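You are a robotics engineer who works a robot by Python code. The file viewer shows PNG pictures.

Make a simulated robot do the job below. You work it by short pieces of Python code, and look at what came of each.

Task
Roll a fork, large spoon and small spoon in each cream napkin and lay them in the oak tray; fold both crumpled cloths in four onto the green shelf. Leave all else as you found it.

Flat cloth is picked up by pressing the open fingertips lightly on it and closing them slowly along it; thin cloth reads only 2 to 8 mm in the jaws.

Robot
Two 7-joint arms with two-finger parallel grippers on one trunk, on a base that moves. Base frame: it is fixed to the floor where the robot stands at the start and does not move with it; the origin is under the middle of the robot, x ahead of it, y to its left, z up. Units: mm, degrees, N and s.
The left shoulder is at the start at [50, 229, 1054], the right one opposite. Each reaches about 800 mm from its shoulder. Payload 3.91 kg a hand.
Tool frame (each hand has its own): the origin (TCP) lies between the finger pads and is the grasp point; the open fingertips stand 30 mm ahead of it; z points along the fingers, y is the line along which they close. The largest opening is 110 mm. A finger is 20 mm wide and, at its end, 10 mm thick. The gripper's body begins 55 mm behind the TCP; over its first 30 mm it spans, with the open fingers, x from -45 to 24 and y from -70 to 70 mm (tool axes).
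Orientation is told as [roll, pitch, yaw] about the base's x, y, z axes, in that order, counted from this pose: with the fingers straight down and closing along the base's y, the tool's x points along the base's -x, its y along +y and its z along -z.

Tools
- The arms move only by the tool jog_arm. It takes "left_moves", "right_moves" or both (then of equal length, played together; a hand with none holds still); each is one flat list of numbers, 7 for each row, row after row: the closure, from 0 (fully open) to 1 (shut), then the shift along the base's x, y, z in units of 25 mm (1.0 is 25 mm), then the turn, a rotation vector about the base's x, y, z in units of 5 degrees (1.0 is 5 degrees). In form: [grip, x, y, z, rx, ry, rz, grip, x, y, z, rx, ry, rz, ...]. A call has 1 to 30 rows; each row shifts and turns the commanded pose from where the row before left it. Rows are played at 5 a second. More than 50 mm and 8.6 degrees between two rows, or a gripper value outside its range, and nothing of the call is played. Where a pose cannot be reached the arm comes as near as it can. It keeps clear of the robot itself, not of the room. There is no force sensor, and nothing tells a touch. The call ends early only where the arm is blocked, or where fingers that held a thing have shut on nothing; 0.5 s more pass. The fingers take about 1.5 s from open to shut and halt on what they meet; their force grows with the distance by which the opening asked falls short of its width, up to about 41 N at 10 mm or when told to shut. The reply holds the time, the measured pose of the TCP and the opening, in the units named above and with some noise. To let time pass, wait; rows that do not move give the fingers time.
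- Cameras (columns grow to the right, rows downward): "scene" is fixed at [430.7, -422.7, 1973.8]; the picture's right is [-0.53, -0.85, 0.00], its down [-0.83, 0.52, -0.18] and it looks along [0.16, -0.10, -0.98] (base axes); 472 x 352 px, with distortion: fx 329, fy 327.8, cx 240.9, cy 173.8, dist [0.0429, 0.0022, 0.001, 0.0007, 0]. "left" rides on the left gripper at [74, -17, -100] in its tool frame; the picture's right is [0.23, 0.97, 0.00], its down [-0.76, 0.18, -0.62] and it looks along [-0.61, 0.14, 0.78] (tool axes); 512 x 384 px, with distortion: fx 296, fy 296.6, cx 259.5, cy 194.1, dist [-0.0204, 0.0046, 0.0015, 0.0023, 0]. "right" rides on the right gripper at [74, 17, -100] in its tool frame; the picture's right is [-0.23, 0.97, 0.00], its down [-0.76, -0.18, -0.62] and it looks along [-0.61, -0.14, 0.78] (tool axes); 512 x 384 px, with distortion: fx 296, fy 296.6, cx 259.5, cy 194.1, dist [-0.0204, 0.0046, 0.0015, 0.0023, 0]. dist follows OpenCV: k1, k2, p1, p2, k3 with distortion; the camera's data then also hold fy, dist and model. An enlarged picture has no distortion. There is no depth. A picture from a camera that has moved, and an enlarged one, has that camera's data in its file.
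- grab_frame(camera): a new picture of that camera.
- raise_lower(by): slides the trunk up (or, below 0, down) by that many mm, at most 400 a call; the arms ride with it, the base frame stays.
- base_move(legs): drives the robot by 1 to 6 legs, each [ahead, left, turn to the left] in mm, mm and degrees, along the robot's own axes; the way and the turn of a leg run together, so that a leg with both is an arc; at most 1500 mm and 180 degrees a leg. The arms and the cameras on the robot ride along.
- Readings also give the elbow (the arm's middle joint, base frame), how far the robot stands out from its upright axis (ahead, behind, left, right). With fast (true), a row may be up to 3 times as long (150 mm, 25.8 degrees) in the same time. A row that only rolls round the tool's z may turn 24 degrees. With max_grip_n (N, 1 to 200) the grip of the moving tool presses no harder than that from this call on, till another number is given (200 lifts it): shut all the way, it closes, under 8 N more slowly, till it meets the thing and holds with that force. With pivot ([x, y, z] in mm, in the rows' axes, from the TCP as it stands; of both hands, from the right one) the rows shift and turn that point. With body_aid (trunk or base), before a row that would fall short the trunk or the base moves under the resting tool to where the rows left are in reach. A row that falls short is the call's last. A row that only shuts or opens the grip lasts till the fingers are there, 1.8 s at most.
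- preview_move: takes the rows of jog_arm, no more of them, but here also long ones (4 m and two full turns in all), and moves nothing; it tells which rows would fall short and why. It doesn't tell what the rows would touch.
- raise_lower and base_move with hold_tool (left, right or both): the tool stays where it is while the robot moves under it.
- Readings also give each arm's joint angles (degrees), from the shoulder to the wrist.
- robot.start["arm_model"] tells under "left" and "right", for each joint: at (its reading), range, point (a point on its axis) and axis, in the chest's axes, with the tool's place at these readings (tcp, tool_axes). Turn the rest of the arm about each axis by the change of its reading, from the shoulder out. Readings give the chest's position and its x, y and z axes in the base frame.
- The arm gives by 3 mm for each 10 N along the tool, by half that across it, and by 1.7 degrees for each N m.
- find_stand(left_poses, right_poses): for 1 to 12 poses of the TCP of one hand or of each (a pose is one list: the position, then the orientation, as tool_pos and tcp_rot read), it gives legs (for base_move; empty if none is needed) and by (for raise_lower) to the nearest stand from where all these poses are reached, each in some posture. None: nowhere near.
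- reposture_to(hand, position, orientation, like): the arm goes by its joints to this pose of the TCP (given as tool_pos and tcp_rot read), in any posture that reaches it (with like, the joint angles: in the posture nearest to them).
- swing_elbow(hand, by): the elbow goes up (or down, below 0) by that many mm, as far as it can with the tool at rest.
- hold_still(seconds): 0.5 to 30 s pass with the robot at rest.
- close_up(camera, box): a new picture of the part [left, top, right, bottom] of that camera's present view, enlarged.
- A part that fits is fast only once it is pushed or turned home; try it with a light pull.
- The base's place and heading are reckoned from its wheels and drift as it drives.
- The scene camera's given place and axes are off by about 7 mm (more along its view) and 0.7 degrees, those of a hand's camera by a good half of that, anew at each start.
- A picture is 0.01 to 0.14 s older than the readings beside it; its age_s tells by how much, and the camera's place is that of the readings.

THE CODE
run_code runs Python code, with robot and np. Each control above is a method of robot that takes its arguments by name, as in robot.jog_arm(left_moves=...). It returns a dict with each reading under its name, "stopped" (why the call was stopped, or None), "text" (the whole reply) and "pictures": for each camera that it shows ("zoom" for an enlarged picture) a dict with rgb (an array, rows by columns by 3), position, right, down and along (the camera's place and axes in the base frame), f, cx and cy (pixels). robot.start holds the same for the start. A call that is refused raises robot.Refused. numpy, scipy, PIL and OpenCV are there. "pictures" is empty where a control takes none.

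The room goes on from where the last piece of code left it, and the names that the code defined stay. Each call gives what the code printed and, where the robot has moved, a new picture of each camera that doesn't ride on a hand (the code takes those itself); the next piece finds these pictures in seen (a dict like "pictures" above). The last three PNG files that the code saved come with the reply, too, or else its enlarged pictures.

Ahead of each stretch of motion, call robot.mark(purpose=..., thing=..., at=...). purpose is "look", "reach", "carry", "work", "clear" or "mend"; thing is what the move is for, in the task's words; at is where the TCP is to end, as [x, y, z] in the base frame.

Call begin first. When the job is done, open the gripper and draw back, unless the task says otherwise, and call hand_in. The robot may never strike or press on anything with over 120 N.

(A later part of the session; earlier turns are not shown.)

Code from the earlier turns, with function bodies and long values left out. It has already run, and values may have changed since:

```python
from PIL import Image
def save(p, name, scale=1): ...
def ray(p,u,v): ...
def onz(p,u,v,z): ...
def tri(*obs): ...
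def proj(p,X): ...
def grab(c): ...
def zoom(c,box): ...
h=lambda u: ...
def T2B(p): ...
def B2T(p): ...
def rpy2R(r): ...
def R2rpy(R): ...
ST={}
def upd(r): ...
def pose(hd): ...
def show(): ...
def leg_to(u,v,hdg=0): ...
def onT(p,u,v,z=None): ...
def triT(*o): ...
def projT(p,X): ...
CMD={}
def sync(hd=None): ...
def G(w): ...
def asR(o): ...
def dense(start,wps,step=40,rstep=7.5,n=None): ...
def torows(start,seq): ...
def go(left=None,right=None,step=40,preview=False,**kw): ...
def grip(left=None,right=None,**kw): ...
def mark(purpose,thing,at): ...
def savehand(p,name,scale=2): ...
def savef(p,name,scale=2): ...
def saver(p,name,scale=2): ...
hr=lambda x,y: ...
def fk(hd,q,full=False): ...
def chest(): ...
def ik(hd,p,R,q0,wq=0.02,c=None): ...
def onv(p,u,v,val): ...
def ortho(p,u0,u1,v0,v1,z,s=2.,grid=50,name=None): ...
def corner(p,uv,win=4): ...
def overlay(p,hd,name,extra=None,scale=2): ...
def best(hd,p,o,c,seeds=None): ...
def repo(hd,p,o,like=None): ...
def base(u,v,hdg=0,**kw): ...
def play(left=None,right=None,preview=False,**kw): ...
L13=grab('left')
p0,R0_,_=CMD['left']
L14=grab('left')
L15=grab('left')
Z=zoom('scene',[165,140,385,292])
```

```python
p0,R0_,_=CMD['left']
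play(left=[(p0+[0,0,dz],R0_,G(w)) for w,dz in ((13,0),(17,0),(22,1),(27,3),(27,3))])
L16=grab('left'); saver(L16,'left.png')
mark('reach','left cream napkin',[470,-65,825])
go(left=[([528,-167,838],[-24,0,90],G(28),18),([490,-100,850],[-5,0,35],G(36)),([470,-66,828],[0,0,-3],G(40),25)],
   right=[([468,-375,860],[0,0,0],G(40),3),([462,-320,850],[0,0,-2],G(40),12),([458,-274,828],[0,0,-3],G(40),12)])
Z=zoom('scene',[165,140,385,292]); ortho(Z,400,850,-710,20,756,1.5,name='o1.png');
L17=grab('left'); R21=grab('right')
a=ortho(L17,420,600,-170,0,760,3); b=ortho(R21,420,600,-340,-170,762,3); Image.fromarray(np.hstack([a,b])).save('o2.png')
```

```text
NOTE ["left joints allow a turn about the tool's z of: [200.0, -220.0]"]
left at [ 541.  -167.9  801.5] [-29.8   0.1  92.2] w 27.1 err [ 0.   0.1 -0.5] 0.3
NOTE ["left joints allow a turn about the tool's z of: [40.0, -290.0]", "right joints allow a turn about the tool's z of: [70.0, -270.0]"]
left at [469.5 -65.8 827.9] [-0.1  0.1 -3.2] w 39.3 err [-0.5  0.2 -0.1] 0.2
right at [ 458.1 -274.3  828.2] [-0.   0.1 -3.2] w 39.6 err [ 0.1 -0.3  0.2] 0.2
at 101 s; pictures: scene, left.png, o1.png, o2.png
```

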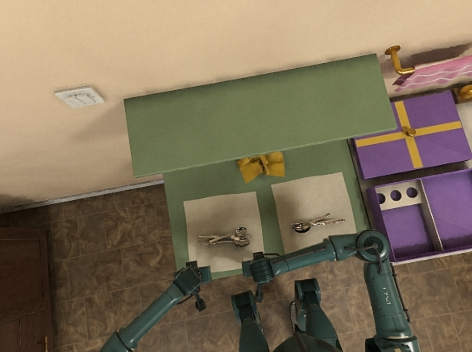

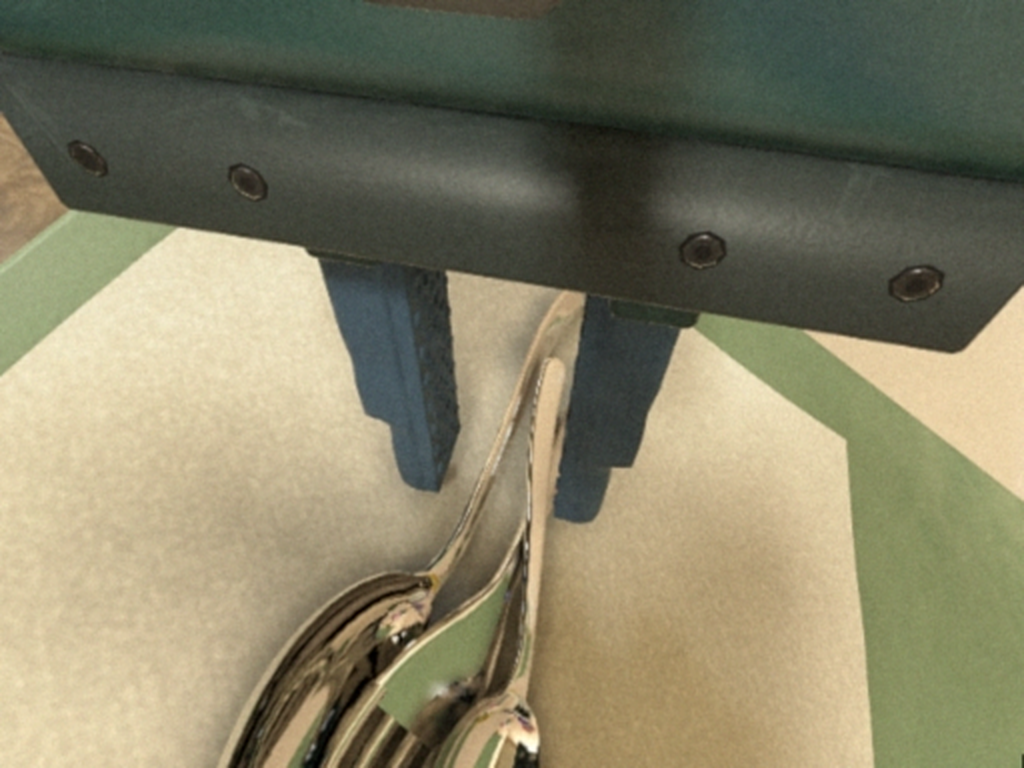

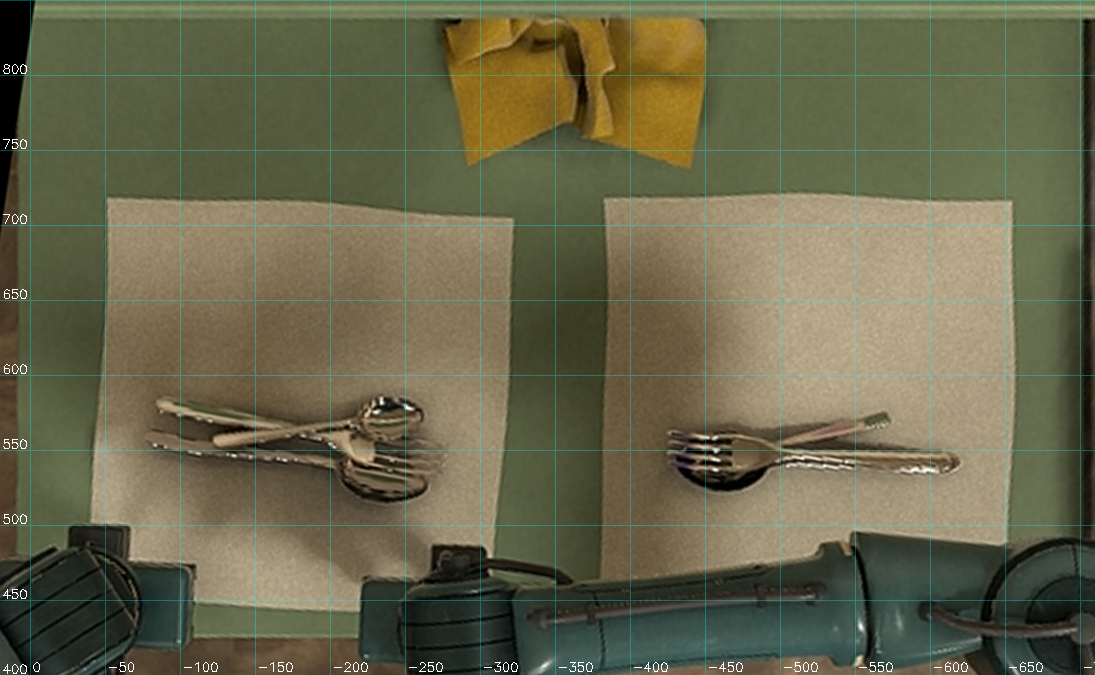

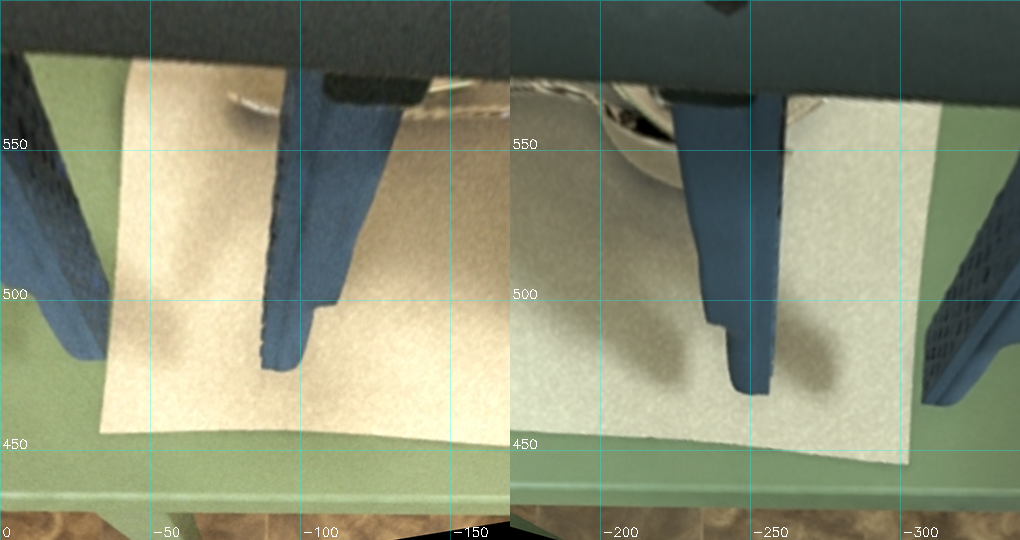

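```python
mark('work','left cream napkin',[468,-66,790])
go(left=[([468.5,-66,800],[0,0,-2],G(40),10),([468,-66,791],[0,0,-2],G(40),4)],right=[([460,-272,802],[0,0,-4],G(40),10),([460,-272,793],[0,0,-4],G(40),4)])
L18=grab('left'); R22=grab('right'); 
def two(a,b,name,box=(256,250,768,640)):
    ims=[Image.fromarray(np.asarray(p['rgb']).astype(np.uint8)).resize((1024,768),Image.LANCZOS).rotate(180).crop(box) for p in (a,b)]
    Image.fromarray(np.hstack([np.array(i) for i in ims])).save(name)
two(L18,R22,'two.png',(150,200,870,768))
```

```text
NOTE ["left joints allow a turn about the tool's z of: [50.0, -290.0]", "right joints allow a turn about the tool's z of: [70.0, -270.0]"]
left at [468.4 -65.8 790.9] [-0.   0.2 -1.8] w 39.3 err [ 0.4  0.2 -0.1] 0.3
right at [ 459.8 -272.   793.2] [ 0.1  0.1 -4.2] w 39.6 err [-0.2 -0.   0.2] 0.2
at 102 s; pictures: scene, two.png
```

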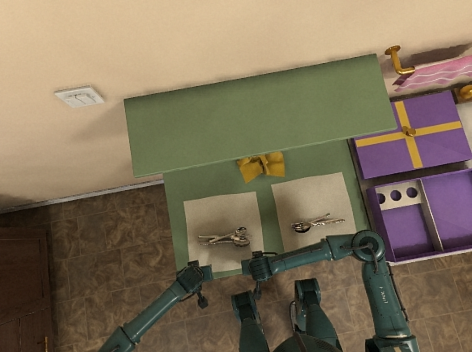

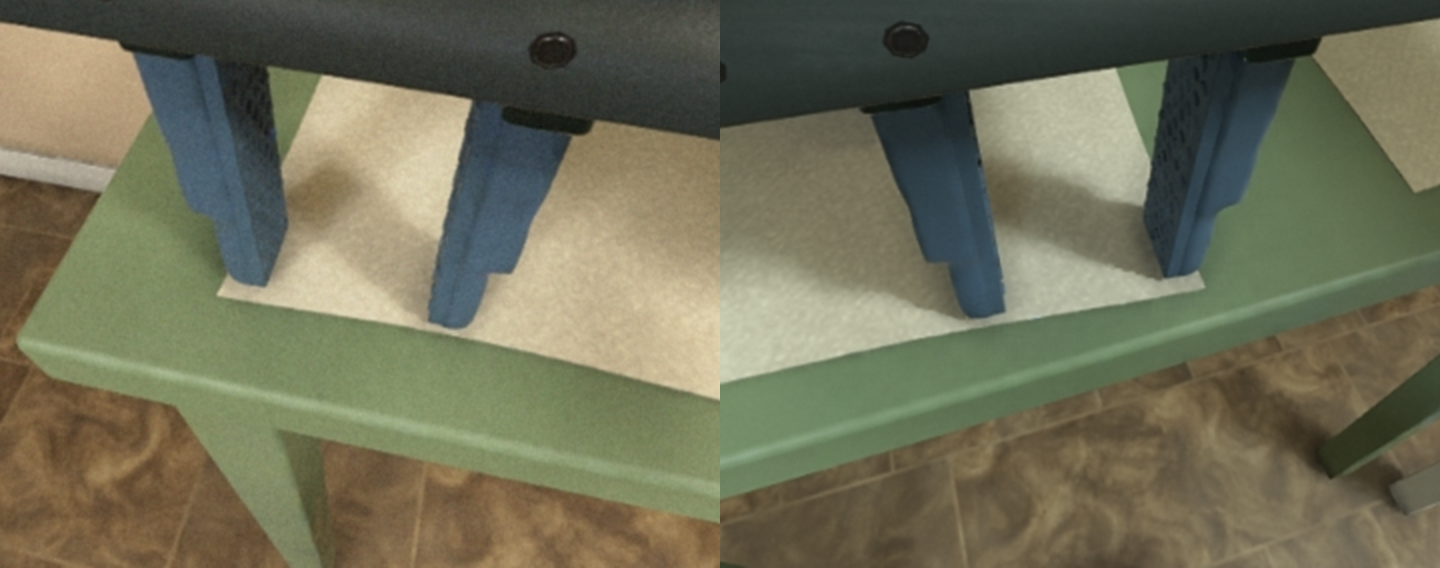

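```python
def pinch(hands,w0,inward,n=8,dz=0):
    """close slowly; inward: dict hand->unit vector along which the hand moves by half the closing"""
    seq={}
    for k in hands:
        p,R,_=CMD[k]; d=np.array(inward.get(k,[0,0,0]),float)
        ws=np.linspace(w0,0,n+1)[1:]
        seq[k]=[(p+d*(w0-max(w,4))/2+[0,0,dz*(w0-w)/w0],R,G(w)) for w in ws]
        seq[k]+=[seq[k][-1]]*2
    return play(**seq,max_grip_n=30)
play(left=[(np.array([468,-63,791.]),CMD['left'][1],G(32)),(np.array([468,-63,791.]),CMD['left'][1],G(32)),(np.array([468,-63,788.]),CMD['left'][1],G(32))],
     right=[(np.array([460,-275,793.]),CMD['right'][1],G(32)),(np.array([460,-275,793.]),CMD['right'][1],G(32)),(np.array([460,-275,790.]),CMD['right'][1],G(32))])
```

```text
NOTE ["left joints allow a turn about the tool's z of: [50.0, -290.0]", "right joints allow a turn about the tool's z of: [70.0, -270.0]"]
left at [468.3 -63.9 789.5] [-0.1  0.  -1.9] w 30.4 err [ 0.3 -0.9  1.5] 0.1
right at [ 459.9 -274.7  792. ] [ 0.1  0.  -4.2] w 31.7 err [-0.1  0.3  2. ] 0.2
at 103 s; pictures: scene
```

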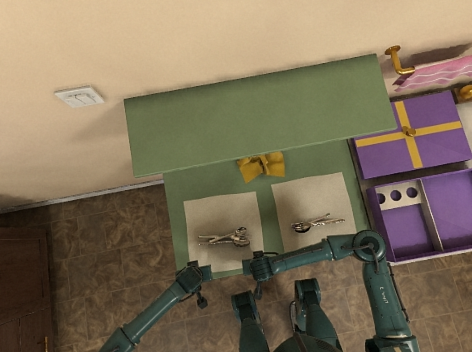

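```python
pinch(['left','right'],31,{'left':[0,-1,0],'right':[0,1,0]})
L18=grab('left'); R22=grab('right'); two(L18,R22,'two.png',(150,200,870,768))
Z=zoom('scene',[165,140,385,292]); ortho(Z,400,850,-710,20,756,1.5,name='o1.png');
```

```text
NOTE ["left joints allow a turn about the tool's z of: [50.0, -290.0]", "right joints allow a turn about the tool's z of: [70.0, -270.0]"]
left at [468.6 -76.9 789.8] [ 0.1  0.  -1.6] w 6.3 err [ 0.6 -0.4  1.8] 0.4
right at [ 460.5 -261.5  792. ] [ 0.1 -0.1 -4.1] w 1.7 err [0.5 0.  2. ] 0.2
at 106 s; pictures: scene, two.png, o1.png
```

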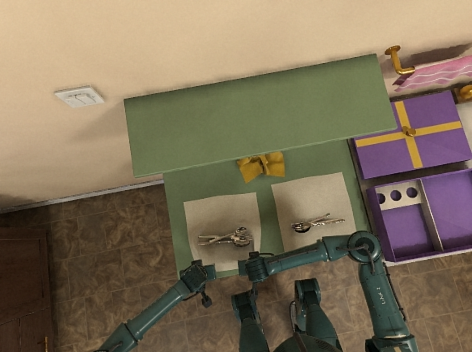

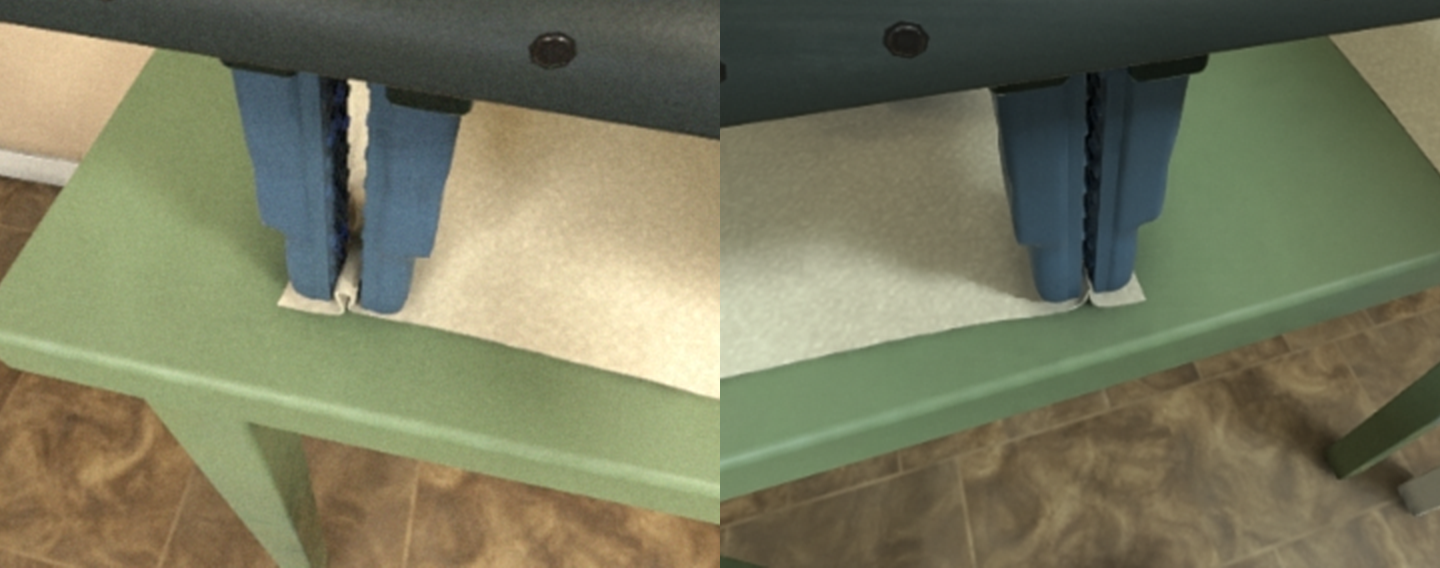

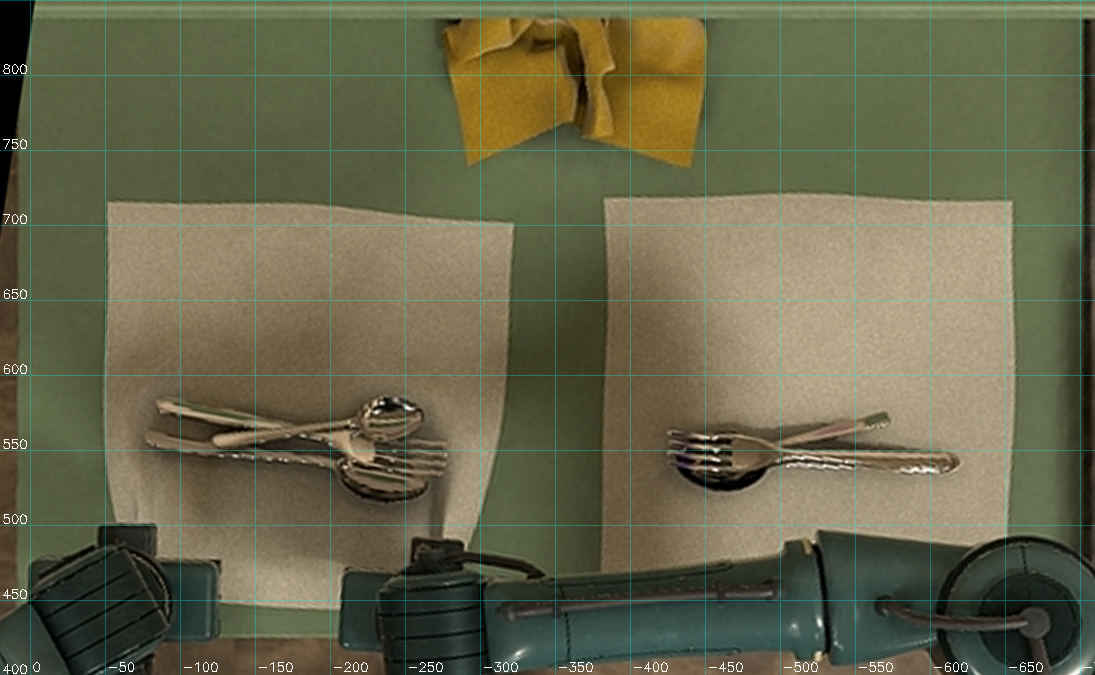

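```python
def tip(p,o,g,*rest):
    R=asR(o); return (np.array(p,float)-30*R[:,2],R,g,*rest)
arc=[(468,782,4),(492,815,14),(530,827,24),(570,822,31),(592,812,34)]
mark('work','left cream napkin',[612,-77,837])
go(left=[tip([u+6,-77-(u-464)*0.05,z-1],[0,p,-3],1.,13) for u,z,p in arc],right=[tip([u-3,-261.5-(u-464)*0.05,z+1],[0,p,-3],1.,13) for u,z,p in arc])
L18=grab('left'); R22=grab('right'); two(L18,R22,'two.png',(150,200,870,768))
Z=zoom('scene',[165,140,385,292]); ortho(Z,400,850,-710,20,756,1.5,name='o1.png');
```

```text
Traceback (most recent call last):
  File "code55", line 6, in <module>
    go(left=[tip([u+6,-77-(u-464)*0.05,z-1],[0,p,-3],1.,13) for u,z,p in arc],right=[tip([u-3,-261.5-(u-464)*0.05,z+1],[0,p,-3],1.,13) for u,z,p in arc])
    ~~^^^^^^^^^^^^^^^^^^^^^^^^^^^^^^^^^^^^^^^^^^^^^^^^^^^^^^^^^^^^^^^^^^^^^^^^^^^^^^^^^^^^^^^^^^^^^^^^^^^^^^^^^^^^^^^^^^^^^^^^^^^^^^^^^^^^^^^^^^^^^^^^^^^
  File "code7", line 58, in go
    return play(preview=preview,**s,**kw)
  File "code36", line 10, in play
    if 'every row' not in r['text'] and not force: raise RuntimeError('not played: '+r['text'])
                                                   ^^^^^^^^^^^^^^^^^^^^^^^^^^^^^^^^^^^^^^^^^^^^
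RuntimeError: not played: right hand would fall short: row 14 (row 14: joint 2 at its end (1 is at the shoulder); short by 13.0 mm and 1.0 degrees; no clear posture reaches the last pose from here; it does with the base 100.0 mm ahead and 0.0 to the left; it does with the tool turned by [7.0, -27.0, -12.0] degrees about the base axes; with body_aid the robot looks for a place from which the rows are in reach)
at 106 s; pictures: scene
```

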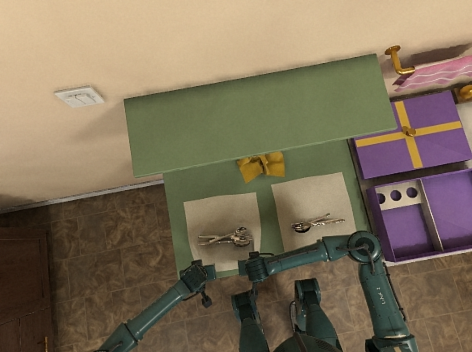

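```python
# lift first along the start of the arc, so the fingertips are off the table while the base shifts
go(left=[tip([474,-77,775],[0,3,-2.5],1.,10)],right=[tip([465,-261.5,777],[0,3,-3.5],1.,10)])
base(140,-215,0,hold_tool='both'); show()
arc=[(492,815,14),(530,827,24),(570,822,31),(592,812,34)]
go(left=[tip([u+6,-77-(u-464)*0.05,z-1],[0,p,-3],1.,13) for u,z,p in arc],right=[tip([u-3,-261.5-(u-464)*0.05,z+1],[0,p,-3],1.,13) for u,z,p in arc])
L18=grab('left'); R22=grab('right'); two(L18,R22,'two.png',(150,200,870,768))
Z=zoom('scene',[165,140,385,292]); ortho(Z,400,850,-710,20,756,1.5,name='o1.png');
```

```text
NOTE ["left joints allow a turn about the tool's z of: [40.0, -290.0]", "right joints allow a turn about the tool's z of: [80.0, -260.0]"]
left at [476.  -76.8 805.4] [ 0.   3.  -2.2] w 5.6 err [0.4 0.3 0.4] 0.3
right at [ 466.  -261.5  807.4] [-0.1  3.1 -3.5] w 1.7 err [-0.6  0.1  0.4] 0.1
left [475.6 -75.2 804.9] [ 0.2  3.  -2.5] w 5.6 q [103.3, 39.1, -117.2, 125.0, -89.0, 69.5, -99.7] elb [ 436.5  199.3 1104.2]
right [ 466.9 -259.2  807.5] [-0.1  3.1 -3.8] w 1.7 q [87.2, 25.8, -98.4, 118.5, 86.3, -82.5, 96.6] elb [ 474.5 -557.1 1037. ]
base [ 138.4 -211.4] -0.3 chest z 1054.3 t 110.1 stopped None out [400.0, 300.0, 480.0, 410.0]
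NOTE ["left joints allow a turn about the tool's z of: [30.0, -320.0]", "right joints allow a turn about the tool's z of: [140.0, -220.0]"]
left at [614.2 -84.  835.7] [-0.1 33.9 -2.9] w 5.6 err [-0.5  0.3 -0.2] 0.2
right at [ 605.9 -268.7  838. ] [ 0.1 34.1 -3. ] w 1.7 err [0.1 0.1 0.1] 0.1
at 113 s; pictures: scene, two.png, o1.png
```

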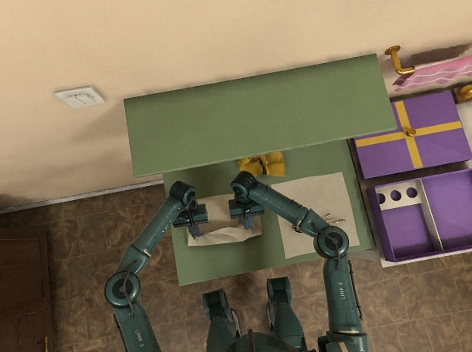

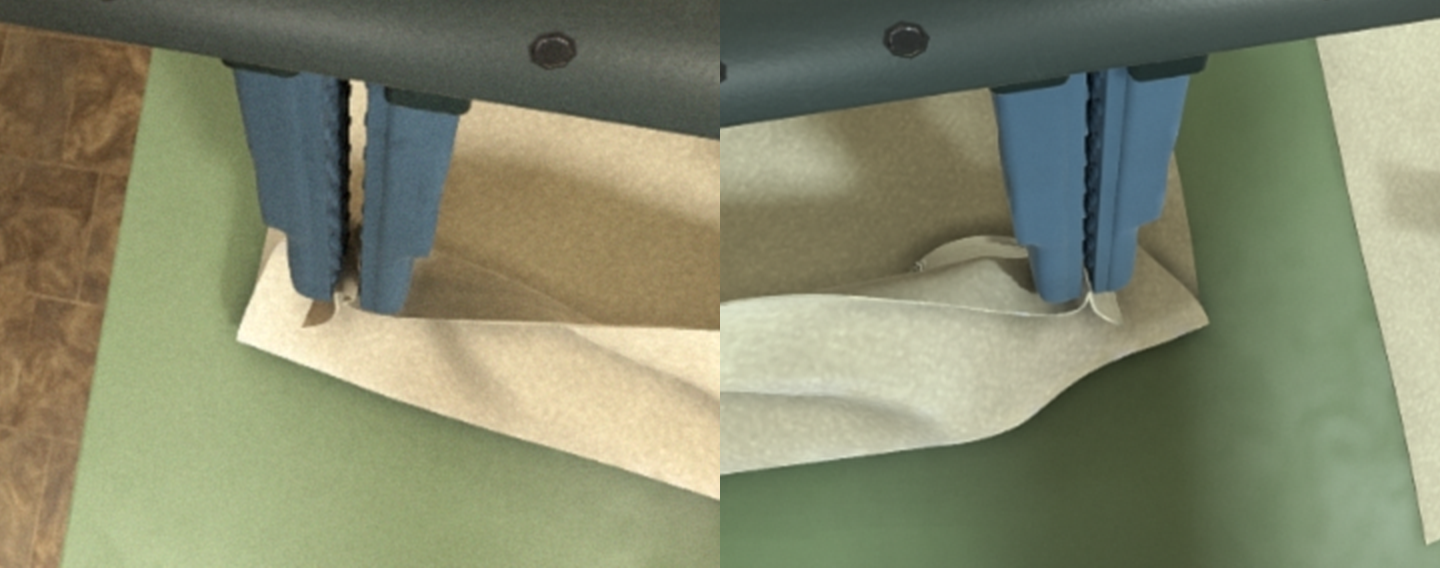

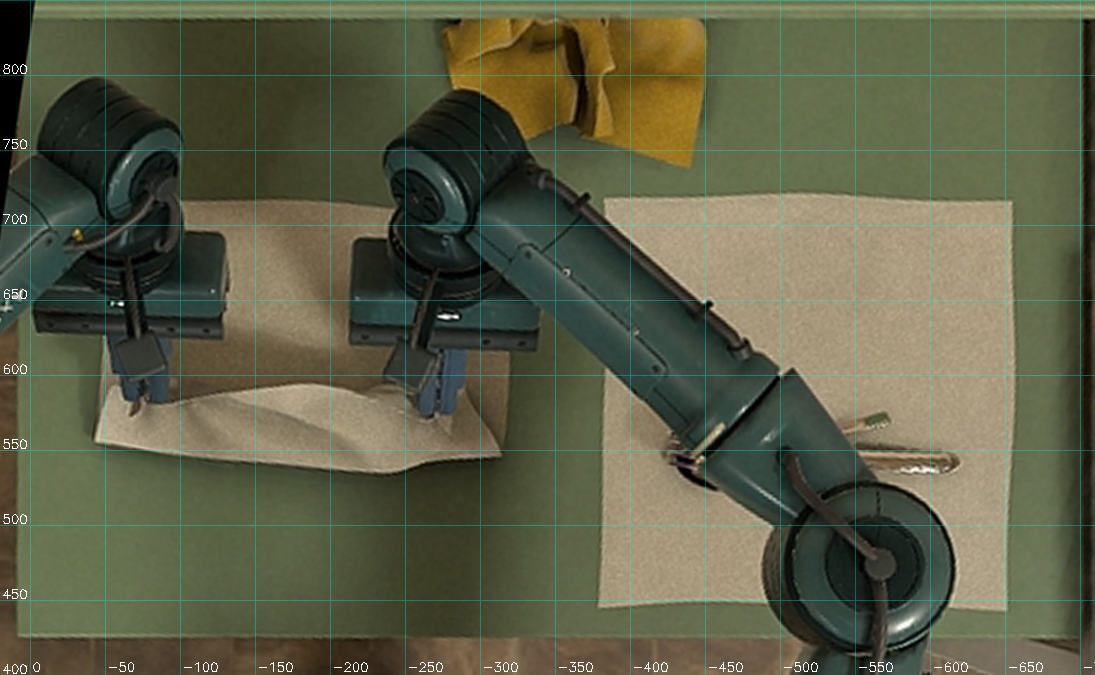

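```python
print(onT(R22,*hr(420,437),775))
arc=[(608,798,40),(621,780,45)]
go(left=[tip([u+4,-77-(u-464)*0.05,z-3],[0,p,-3],1.,8) for u,z,p in arc],right=[tip([u-1,-261.5-(u-464)*0.05,z+1],[0,p,-3],1.,8) for u,z,p in arc])
L18=grab('left'); R22=grab('right'); two(L18,R22,'two.png',(150,200,870,768))
Z=zoom('scene',[165,140,385,292]); ortho(Z,400,850,-710,20,756,1.5,name='o1.png');
```

```text
[ 600.8 -249.3  775. ]
Traceback (most recent call last):
  File "code57", line 4, in <module>
    go(left=[tip([u+4,-77-(u-464)*0.05,z-3],[0,p,-3],1.,8) for u,z,p in arc],right=[tip([u-1,-261.5-(u-464)*0.05,z+1],[0,p,-3],1.,8) for u,z,p in arc])
    ~~^^^^^^^^^^^^^^^^^^^^^^^^^^^^^^^^^^^^^^^^^^^^^^^^^^^^^^^^^^^^^^^^^^^^^^^^^^^^^^^^^^^^^^^^^^^^^^^^^^^^^^^^^^^^^^^^^^^^^^^^^^^^^^^^^^^^^^^^^^^^^^^^^
  File "code7", line 58, in go
    return play(preview=preview,**s,**kw)
  File "code36", line 10, in play
    if 'every row' not in r['text'] and not force: raise RuntimeError('not played: '+r['text'])
                                                   ^^^^^^^^^^^^^^^^^^^^^^^^^^^^^^^^^^^^^^^^^^^^
RuntimeError: not played: left hand would fall short: row 7 (row 7: joint 6 at its end (1 is at the shoulder); short by 5.0 mm and 1.0 degrees; no clear posture reaches the last pose from here; it does with the base 100.0 mm ahead and 0.0 to the left; it does with the tool turned by [5.0, -25.0, -15.0] degrees about the base axes; with body_aid the robot looks for a place from which the rows are in reach)
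right hand would fall short: row 6, 7 (row 6: joint 6 at its end (1 is at the shoulder); short by 4.0 mm and 1.0 degrees; no clear posture reaches the last pose from here; it does with the base 100.0 mm ahead and 0.0 to the left; it does with the tool turned by [5.0, -25.0, -15.0] degrees about the base axes; with body_aid the robot looks for a place from which the rows are in reach)
at 113 s; pictures: scene
```

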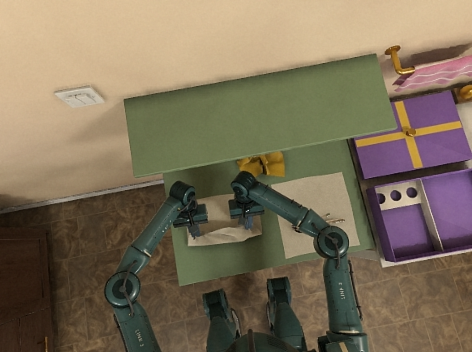

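```python
arc=[(608,798,35),(621,780,35)]
go(left=[tip([u+4,-77-(u-464)*0.05,z-3],[0,p,-3],1.,8) for u,z,p in arc],right=[tip([u-1,-261.5-(u-464)*0.05,z+1],[0,p,-3],1.,8) for u,z,p in arc])
L18=grab('left'); R22=grab('right'); two(L18,R22,'two.png',(150,200,870,768))
Z=zoom('scene',[165,140,385,292]); ortho(Z,400,850,-710,20,756,1.5,name='o1.png');
```

```text
NOTE ["left joints allow a turn about the tool's z of: [20.0, -330.0]", "right joints allow a turn about the tool's z of: [130.0, -210.0]"]
left at [641.9 -85.1 801.5] [ 0.1 35.1 -2.8] w 5.6 err [-0.3  0.6 -0.1] 0.2
right at [ 637.1 -270.   805.2] [-0.2 35.2 -3.3] w 1.7 err [-0.   0.3 -0.4] 0.3
at 115 s; pictures: scene, two.png, o1.png
```

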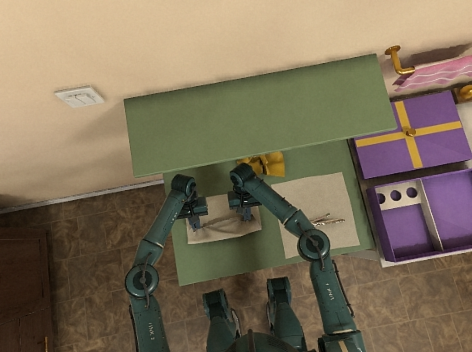

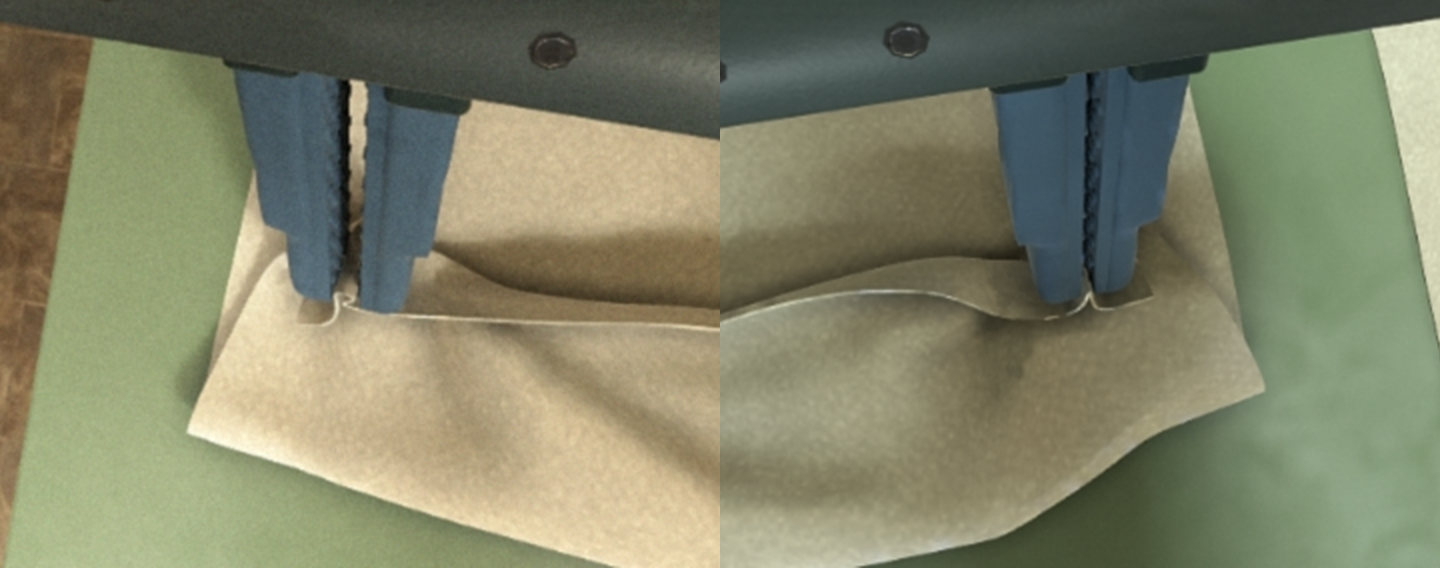

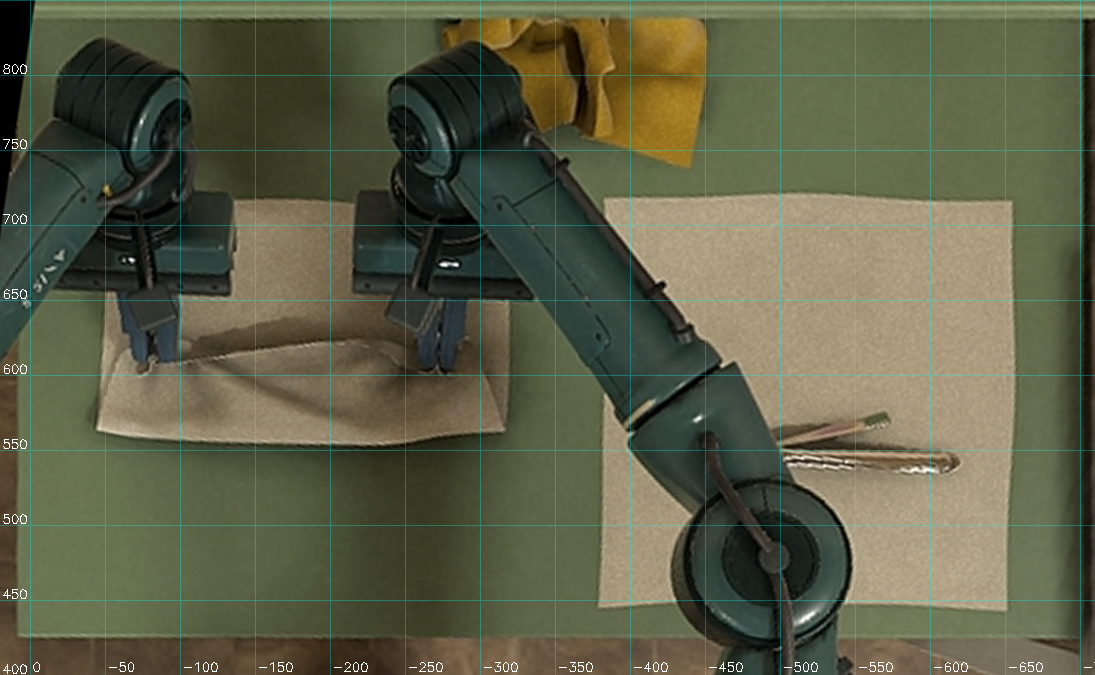

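```python
grip(left=G(22),right=G(22))
mark('reach','left cream napkin',[708,-80,835])
go(left=[tip([650,-86,792],[0,28,-3],G(26),14),([708,-80,840],[0,0,-2],G(32),22)],right=[tip([645,-271,795],[0,28,-3],G(26),14),([698,-288,840],[0,0,-3],G(32),22)])
L19=grab('left'); R23=grab('right'); two(L19,R23,'two.png',(150,200,870,768))
Z=zoom('scene',[165,140,385,292]); ortho(Z,400,850,-710,20,756,1.5,name='o1.png');
```

```text
NOTE ["left joints allow a turn about the tool's z of: [20.0, -330.0]", "right joints allow a turn about the tool's z of: [130.0, -210.0]"]
left at [641.9 -85.1 801.4] [ 0.1 35.2 -2.8] w 21.8 err [-0.3  0.6 -0.2] 0.3
right at [ 637.2 -270.1  805.1] [-0.2 35.2 -3.3] w 21.8 err [ 0.   0.1 -0.5] 0.3
NOTE ["left joints allow a turn about the tool's z of: [30.0, -320.0]", "right joints allow a turn about the tool's z of: [120.0, -220.0]"]
left at [708.  -80.2 839.9] [ 0.1 -0.1 -2. ] w 31.4 err [ 0.  -0.2 -0.1] 0.1
right at [ 698.1 -287.4  840. ] [-0.1  0.1 -3.1] w 30.7 err [0.1 0.6 0. ] 0.2
at 118 s; pictures: scene, two.png, o1.png
```

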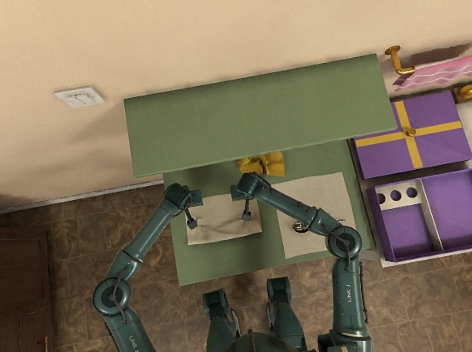

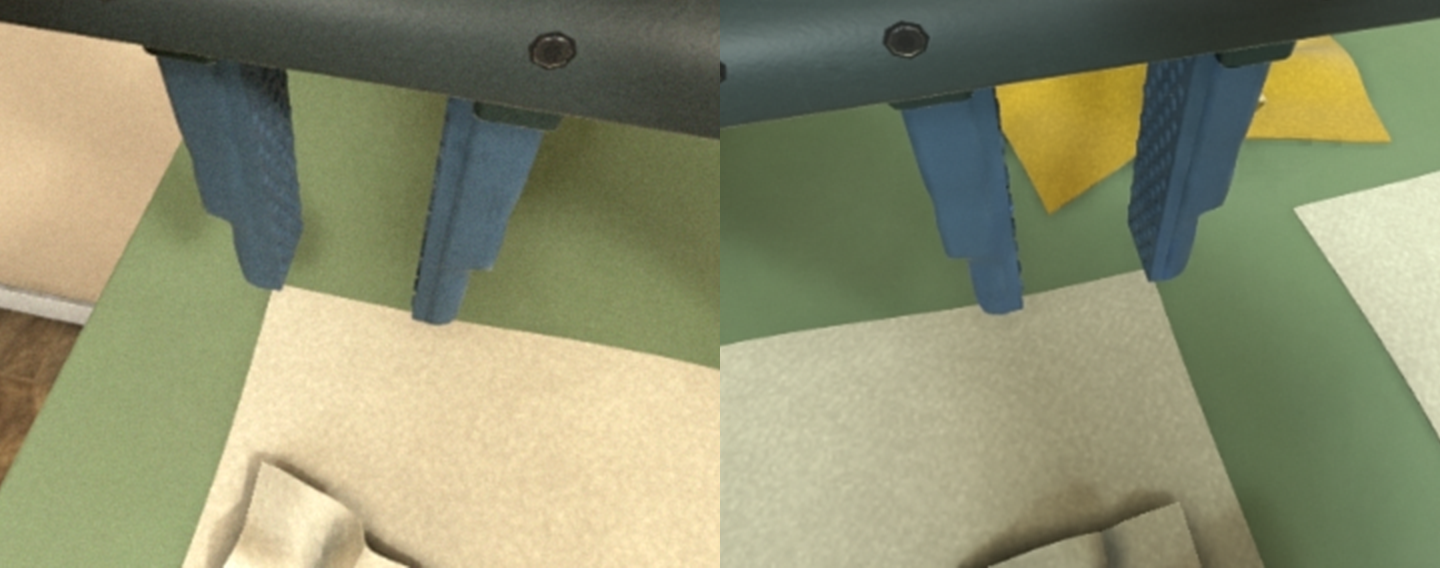

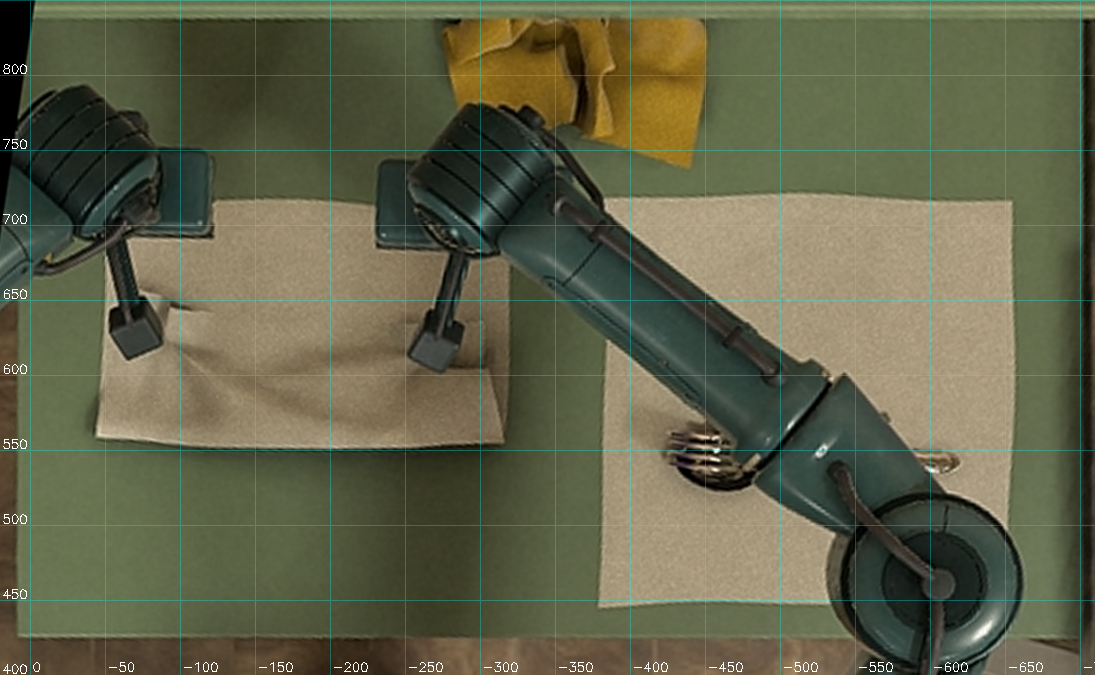

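```python
cl=onT(L19,*hr(150+273,200+287),759); el=onT(L19,*hr(150+500,200+333),759)
cr=onT(R23,*hr(150+1153-720,200+268),761); er=onT(R23,*hr(150+900-720,200+317),761)
print(cl,el,cr,er)
a=ortho(L19,620,780,-190,-20,759,3); b=ortho(R23,620,780,-360,-190,761,3); Image.fromarray(np.hstack([a,b])).save('o2.png')
```

```text
[725.1 -48.  759. ] [ 722.9 -125.   759. ] [ 716.7 -322.5  761. ] [ 722.6 -236.6  761. ]
at 118 s; pictures: o2.png
```

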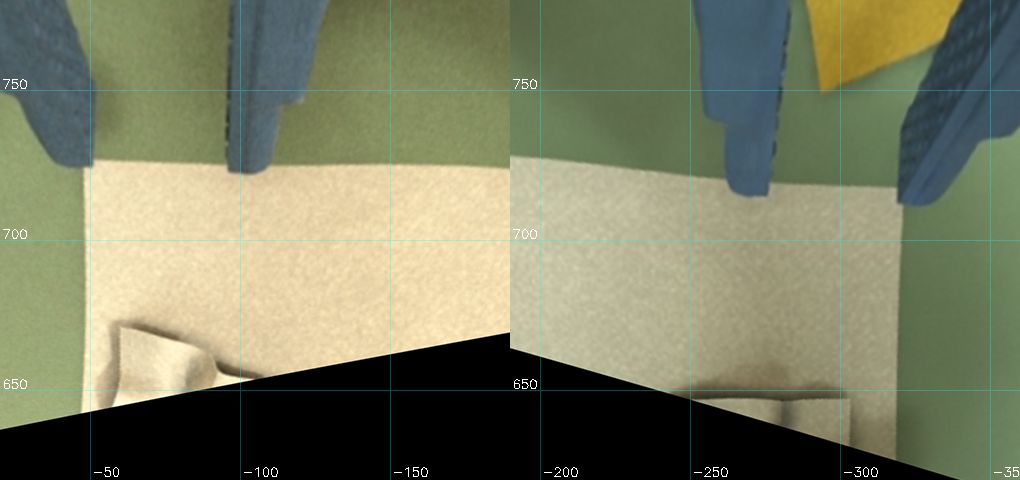

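```python
mark('work','left cream napkin',[713,-75,788])
go(left=[([713,-75,800],[0,0,-1],G(30),16),([713,-75,788],[0,0,-1],G(30),5)],right=[([706,-294,802],[0,0,-2],G(30),16),([706,-294,790],[0,0,-2],G(30),5)])
L18=grab('left'); R22=grab('right'); two(L18,R22,'two.png',(150,200,870,768))
```

```text
NOTE ["left joints allow a turn about the tool's z of: [30.0, -320.0]", "right joints allow a turn about the tool's z of: [120.0, -220.0]"]
left at [712.4 -75.7 789.9] [ 0.  -0.1 -1. ] w 28.4 err [-0.6 -0.7  1.9] 0.1
right at [ 706.4 -293.4  792.6] [-0.1  0.1 -2. ] w 30.7 err [0.4 0.6 2.6] 0.1
at 119 s; pictures: scene, two.png
```

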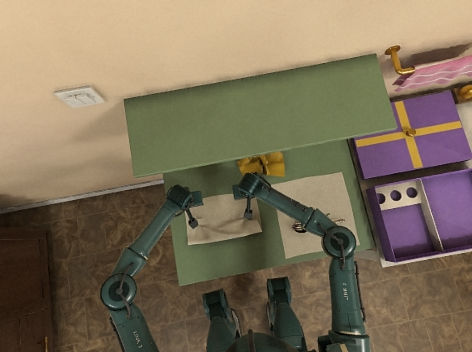

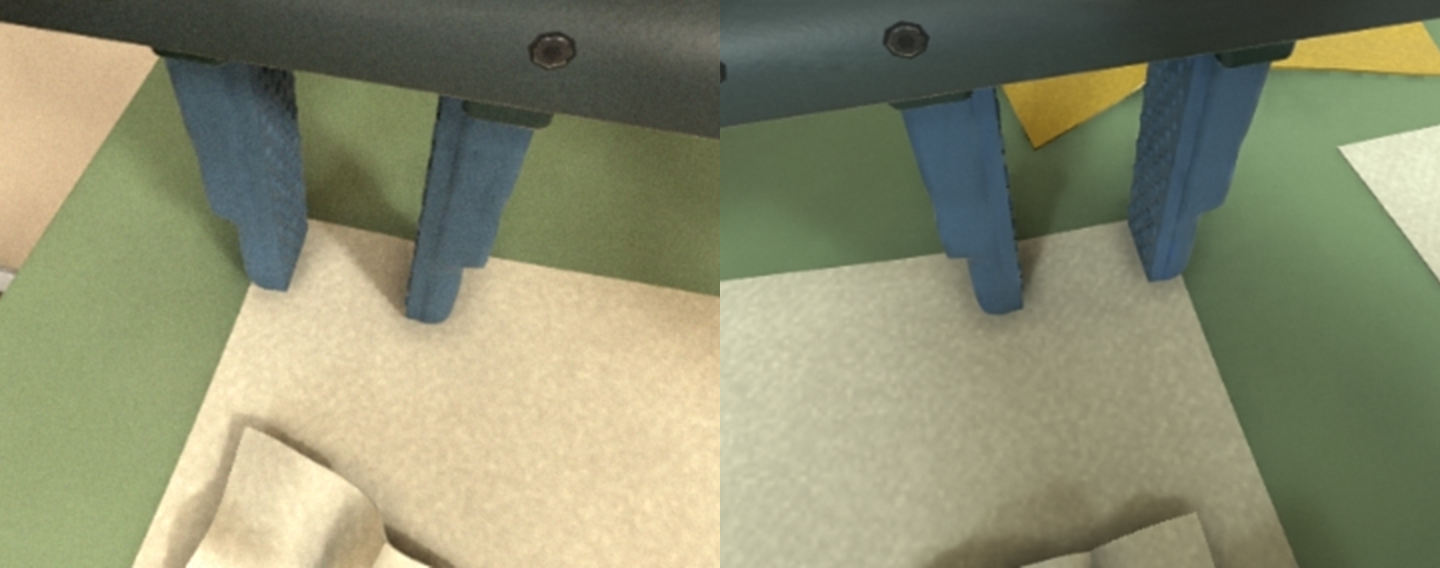

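```python
pinch(['left','right'],30,{'left':[0,-1,0],'right':[0,1,0]})
assert ST['left_gripper_width']>0.8 and ST['right_gripper_width']>0.8
vl,vr=CMD['left'][0][1],CMD['right'][0][1]
arc=[(702,785,-2),(672,828,-9),(625,850,-16),(578,845,-21),(535,818,-25)]
go(left=[tip([u+4,vl+(710-u)*0.045,z-1],[0,p,-2],1.,16) for u,z,p in arc],right=[tip([u-3,vr+(710-u)*0.045,z+1],[0,p,-2],1.,16) for u,z,p in arc])
L18=grab('left'); R22=grab('right'); two(L18,R22,'two.png',(150,200,870,768))
Z=zoom('scene',[165,140,385,292]); ortho(Z,400,850,-710,20,756,1.5,name='o1.png');
```

```text
NOTE ["left joints allow a turn about the tool's z of: [30.0, -320.0]", "right joints allow a turn about the tool's z of: [120.0, -220.0]"]
left at [712.8 -87.6 789.9] [ 0.1  0.  -1.1] w 1.7 err [-0.2  0.4  1.9] 0.1
right at [ 706.4 -280.6  792.7] [-0.  -0.2 -2. ] w 1.7 err [0.4 0.4 2.7] 0.2
NOTE ["left joints allow a turn about the tool's z of: [100.0, -290.0]", "right joints allow a turn about the tool's z of: [90.0, -300.0]"]
left at [526.  -79.9 843.9] [ -0.1 -25.1  -2.1] w 1.7 err [-0.3 -0.2 -0.3] 0.2
right at [ 519.1 -272.3  846.4] [ -0.2 -24.9  -2. ] w 1.7 err [-0.2  0.4  0.2] 0.2
at 125 s; pictures: scene, two.png, o1.png
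```

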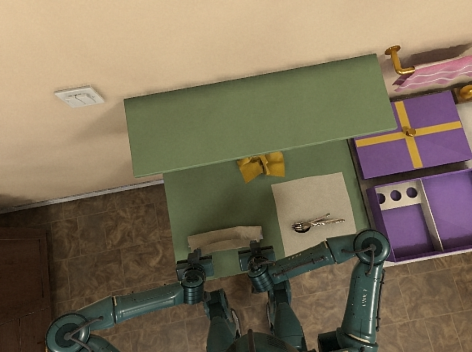

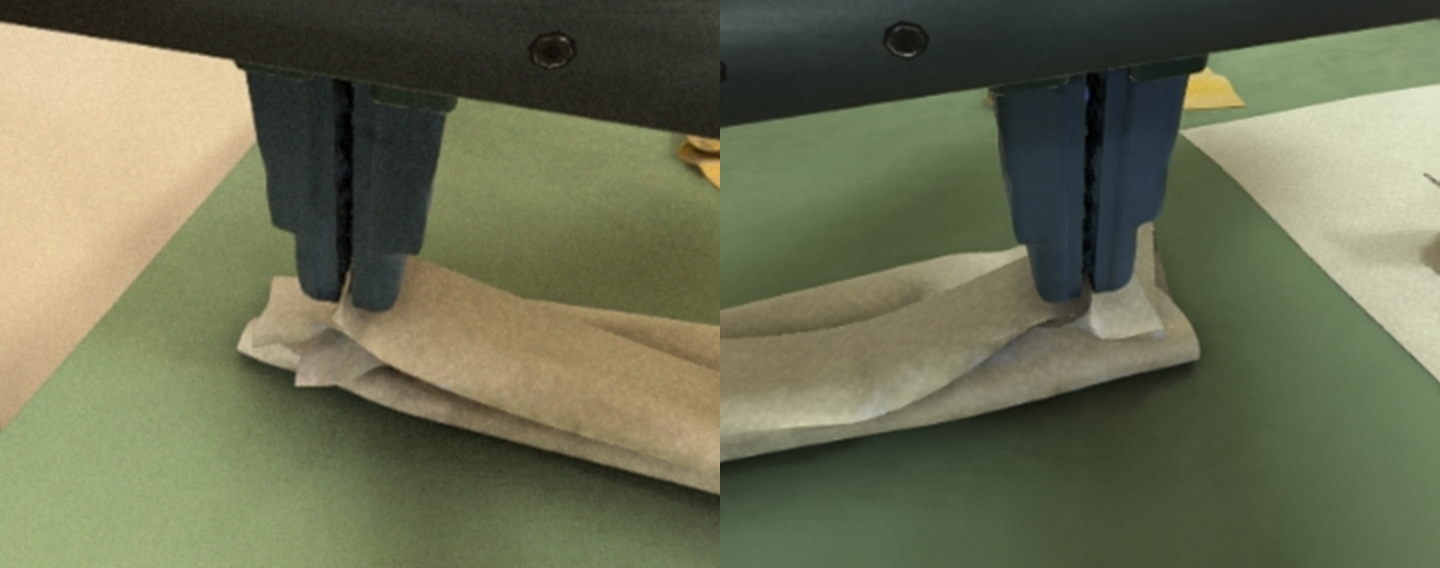

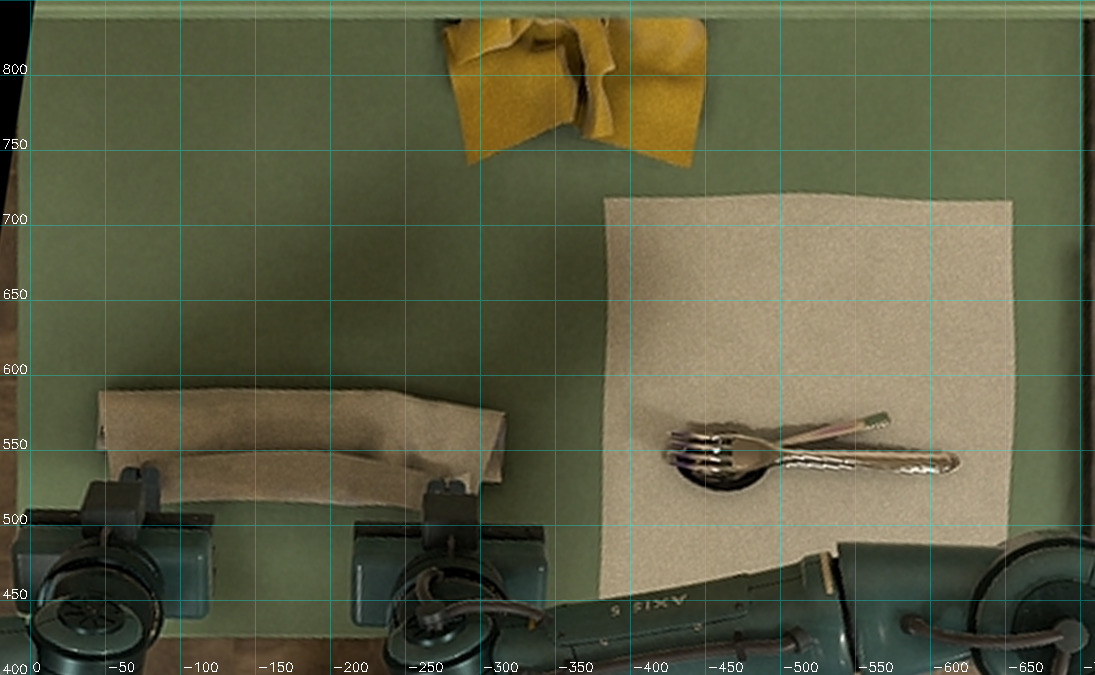

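```python
vl,vr=CMD['left'][0][1],CMD['right'][0][1]
go(left=[tip([512,vl+1,797],[0,-26,-1],1.,9),tip([490,vl+1,774],[0,-26,0],1.,9)],right=[tip([510,vr+1,799],[0,-26,-1],1.,9),tip([492,vr+1,777],[0,-26,0],1.,9)])
L18=grab('left'); R22=grab('right'); two(L18,R22,'two.png',(150,200,870,768))
Z=zoom('scene',[165,140,385,292]); ortho(Z,400,850,-710,20,756,1.5,name='o1.png'); show()
```

```text
NOTE ["left joints allow a turn about the tool's z of: [130.0, -290.0]", "right joints allow a turn about the tool's z of: [90.0, -330.0]"]
left at [475.9 -78.6 801.1] [ -0.1 -26.2  -0.1] w 1.7 err [-0.9  0.1  0.1] 0.3
right at [ 479.5 -271.6  803.9] [ -0.3 -26.1   0. ] w 1.7 err [ 0.6  0.1 -0.1] 0.3
left [475.9 -78.6 801.1] [ -0.1 -26.2  -0.1] w 1.7 q [105.4, 34.9, -126.8, 141.3, -130.8, 72.3, -64.0] elb [ 446.4  181.8 1112. ]
right [ 479.5 -271.6  803.9] [ -0.3 -26.1   0. ] w 1.7 q [92.5, 23.5, -110.5, 133.1, 53.7, -84.8, 115.2] elb [ 478.8 -546.5 1060. ]
base [ 138.5 -211.2] -0.3 chest z 1054.2 t 127.4 stopped None out [400.0, 300.0, 460.0, 400.0]
at 128 s; pictures: scene, two.png, o1.png
```

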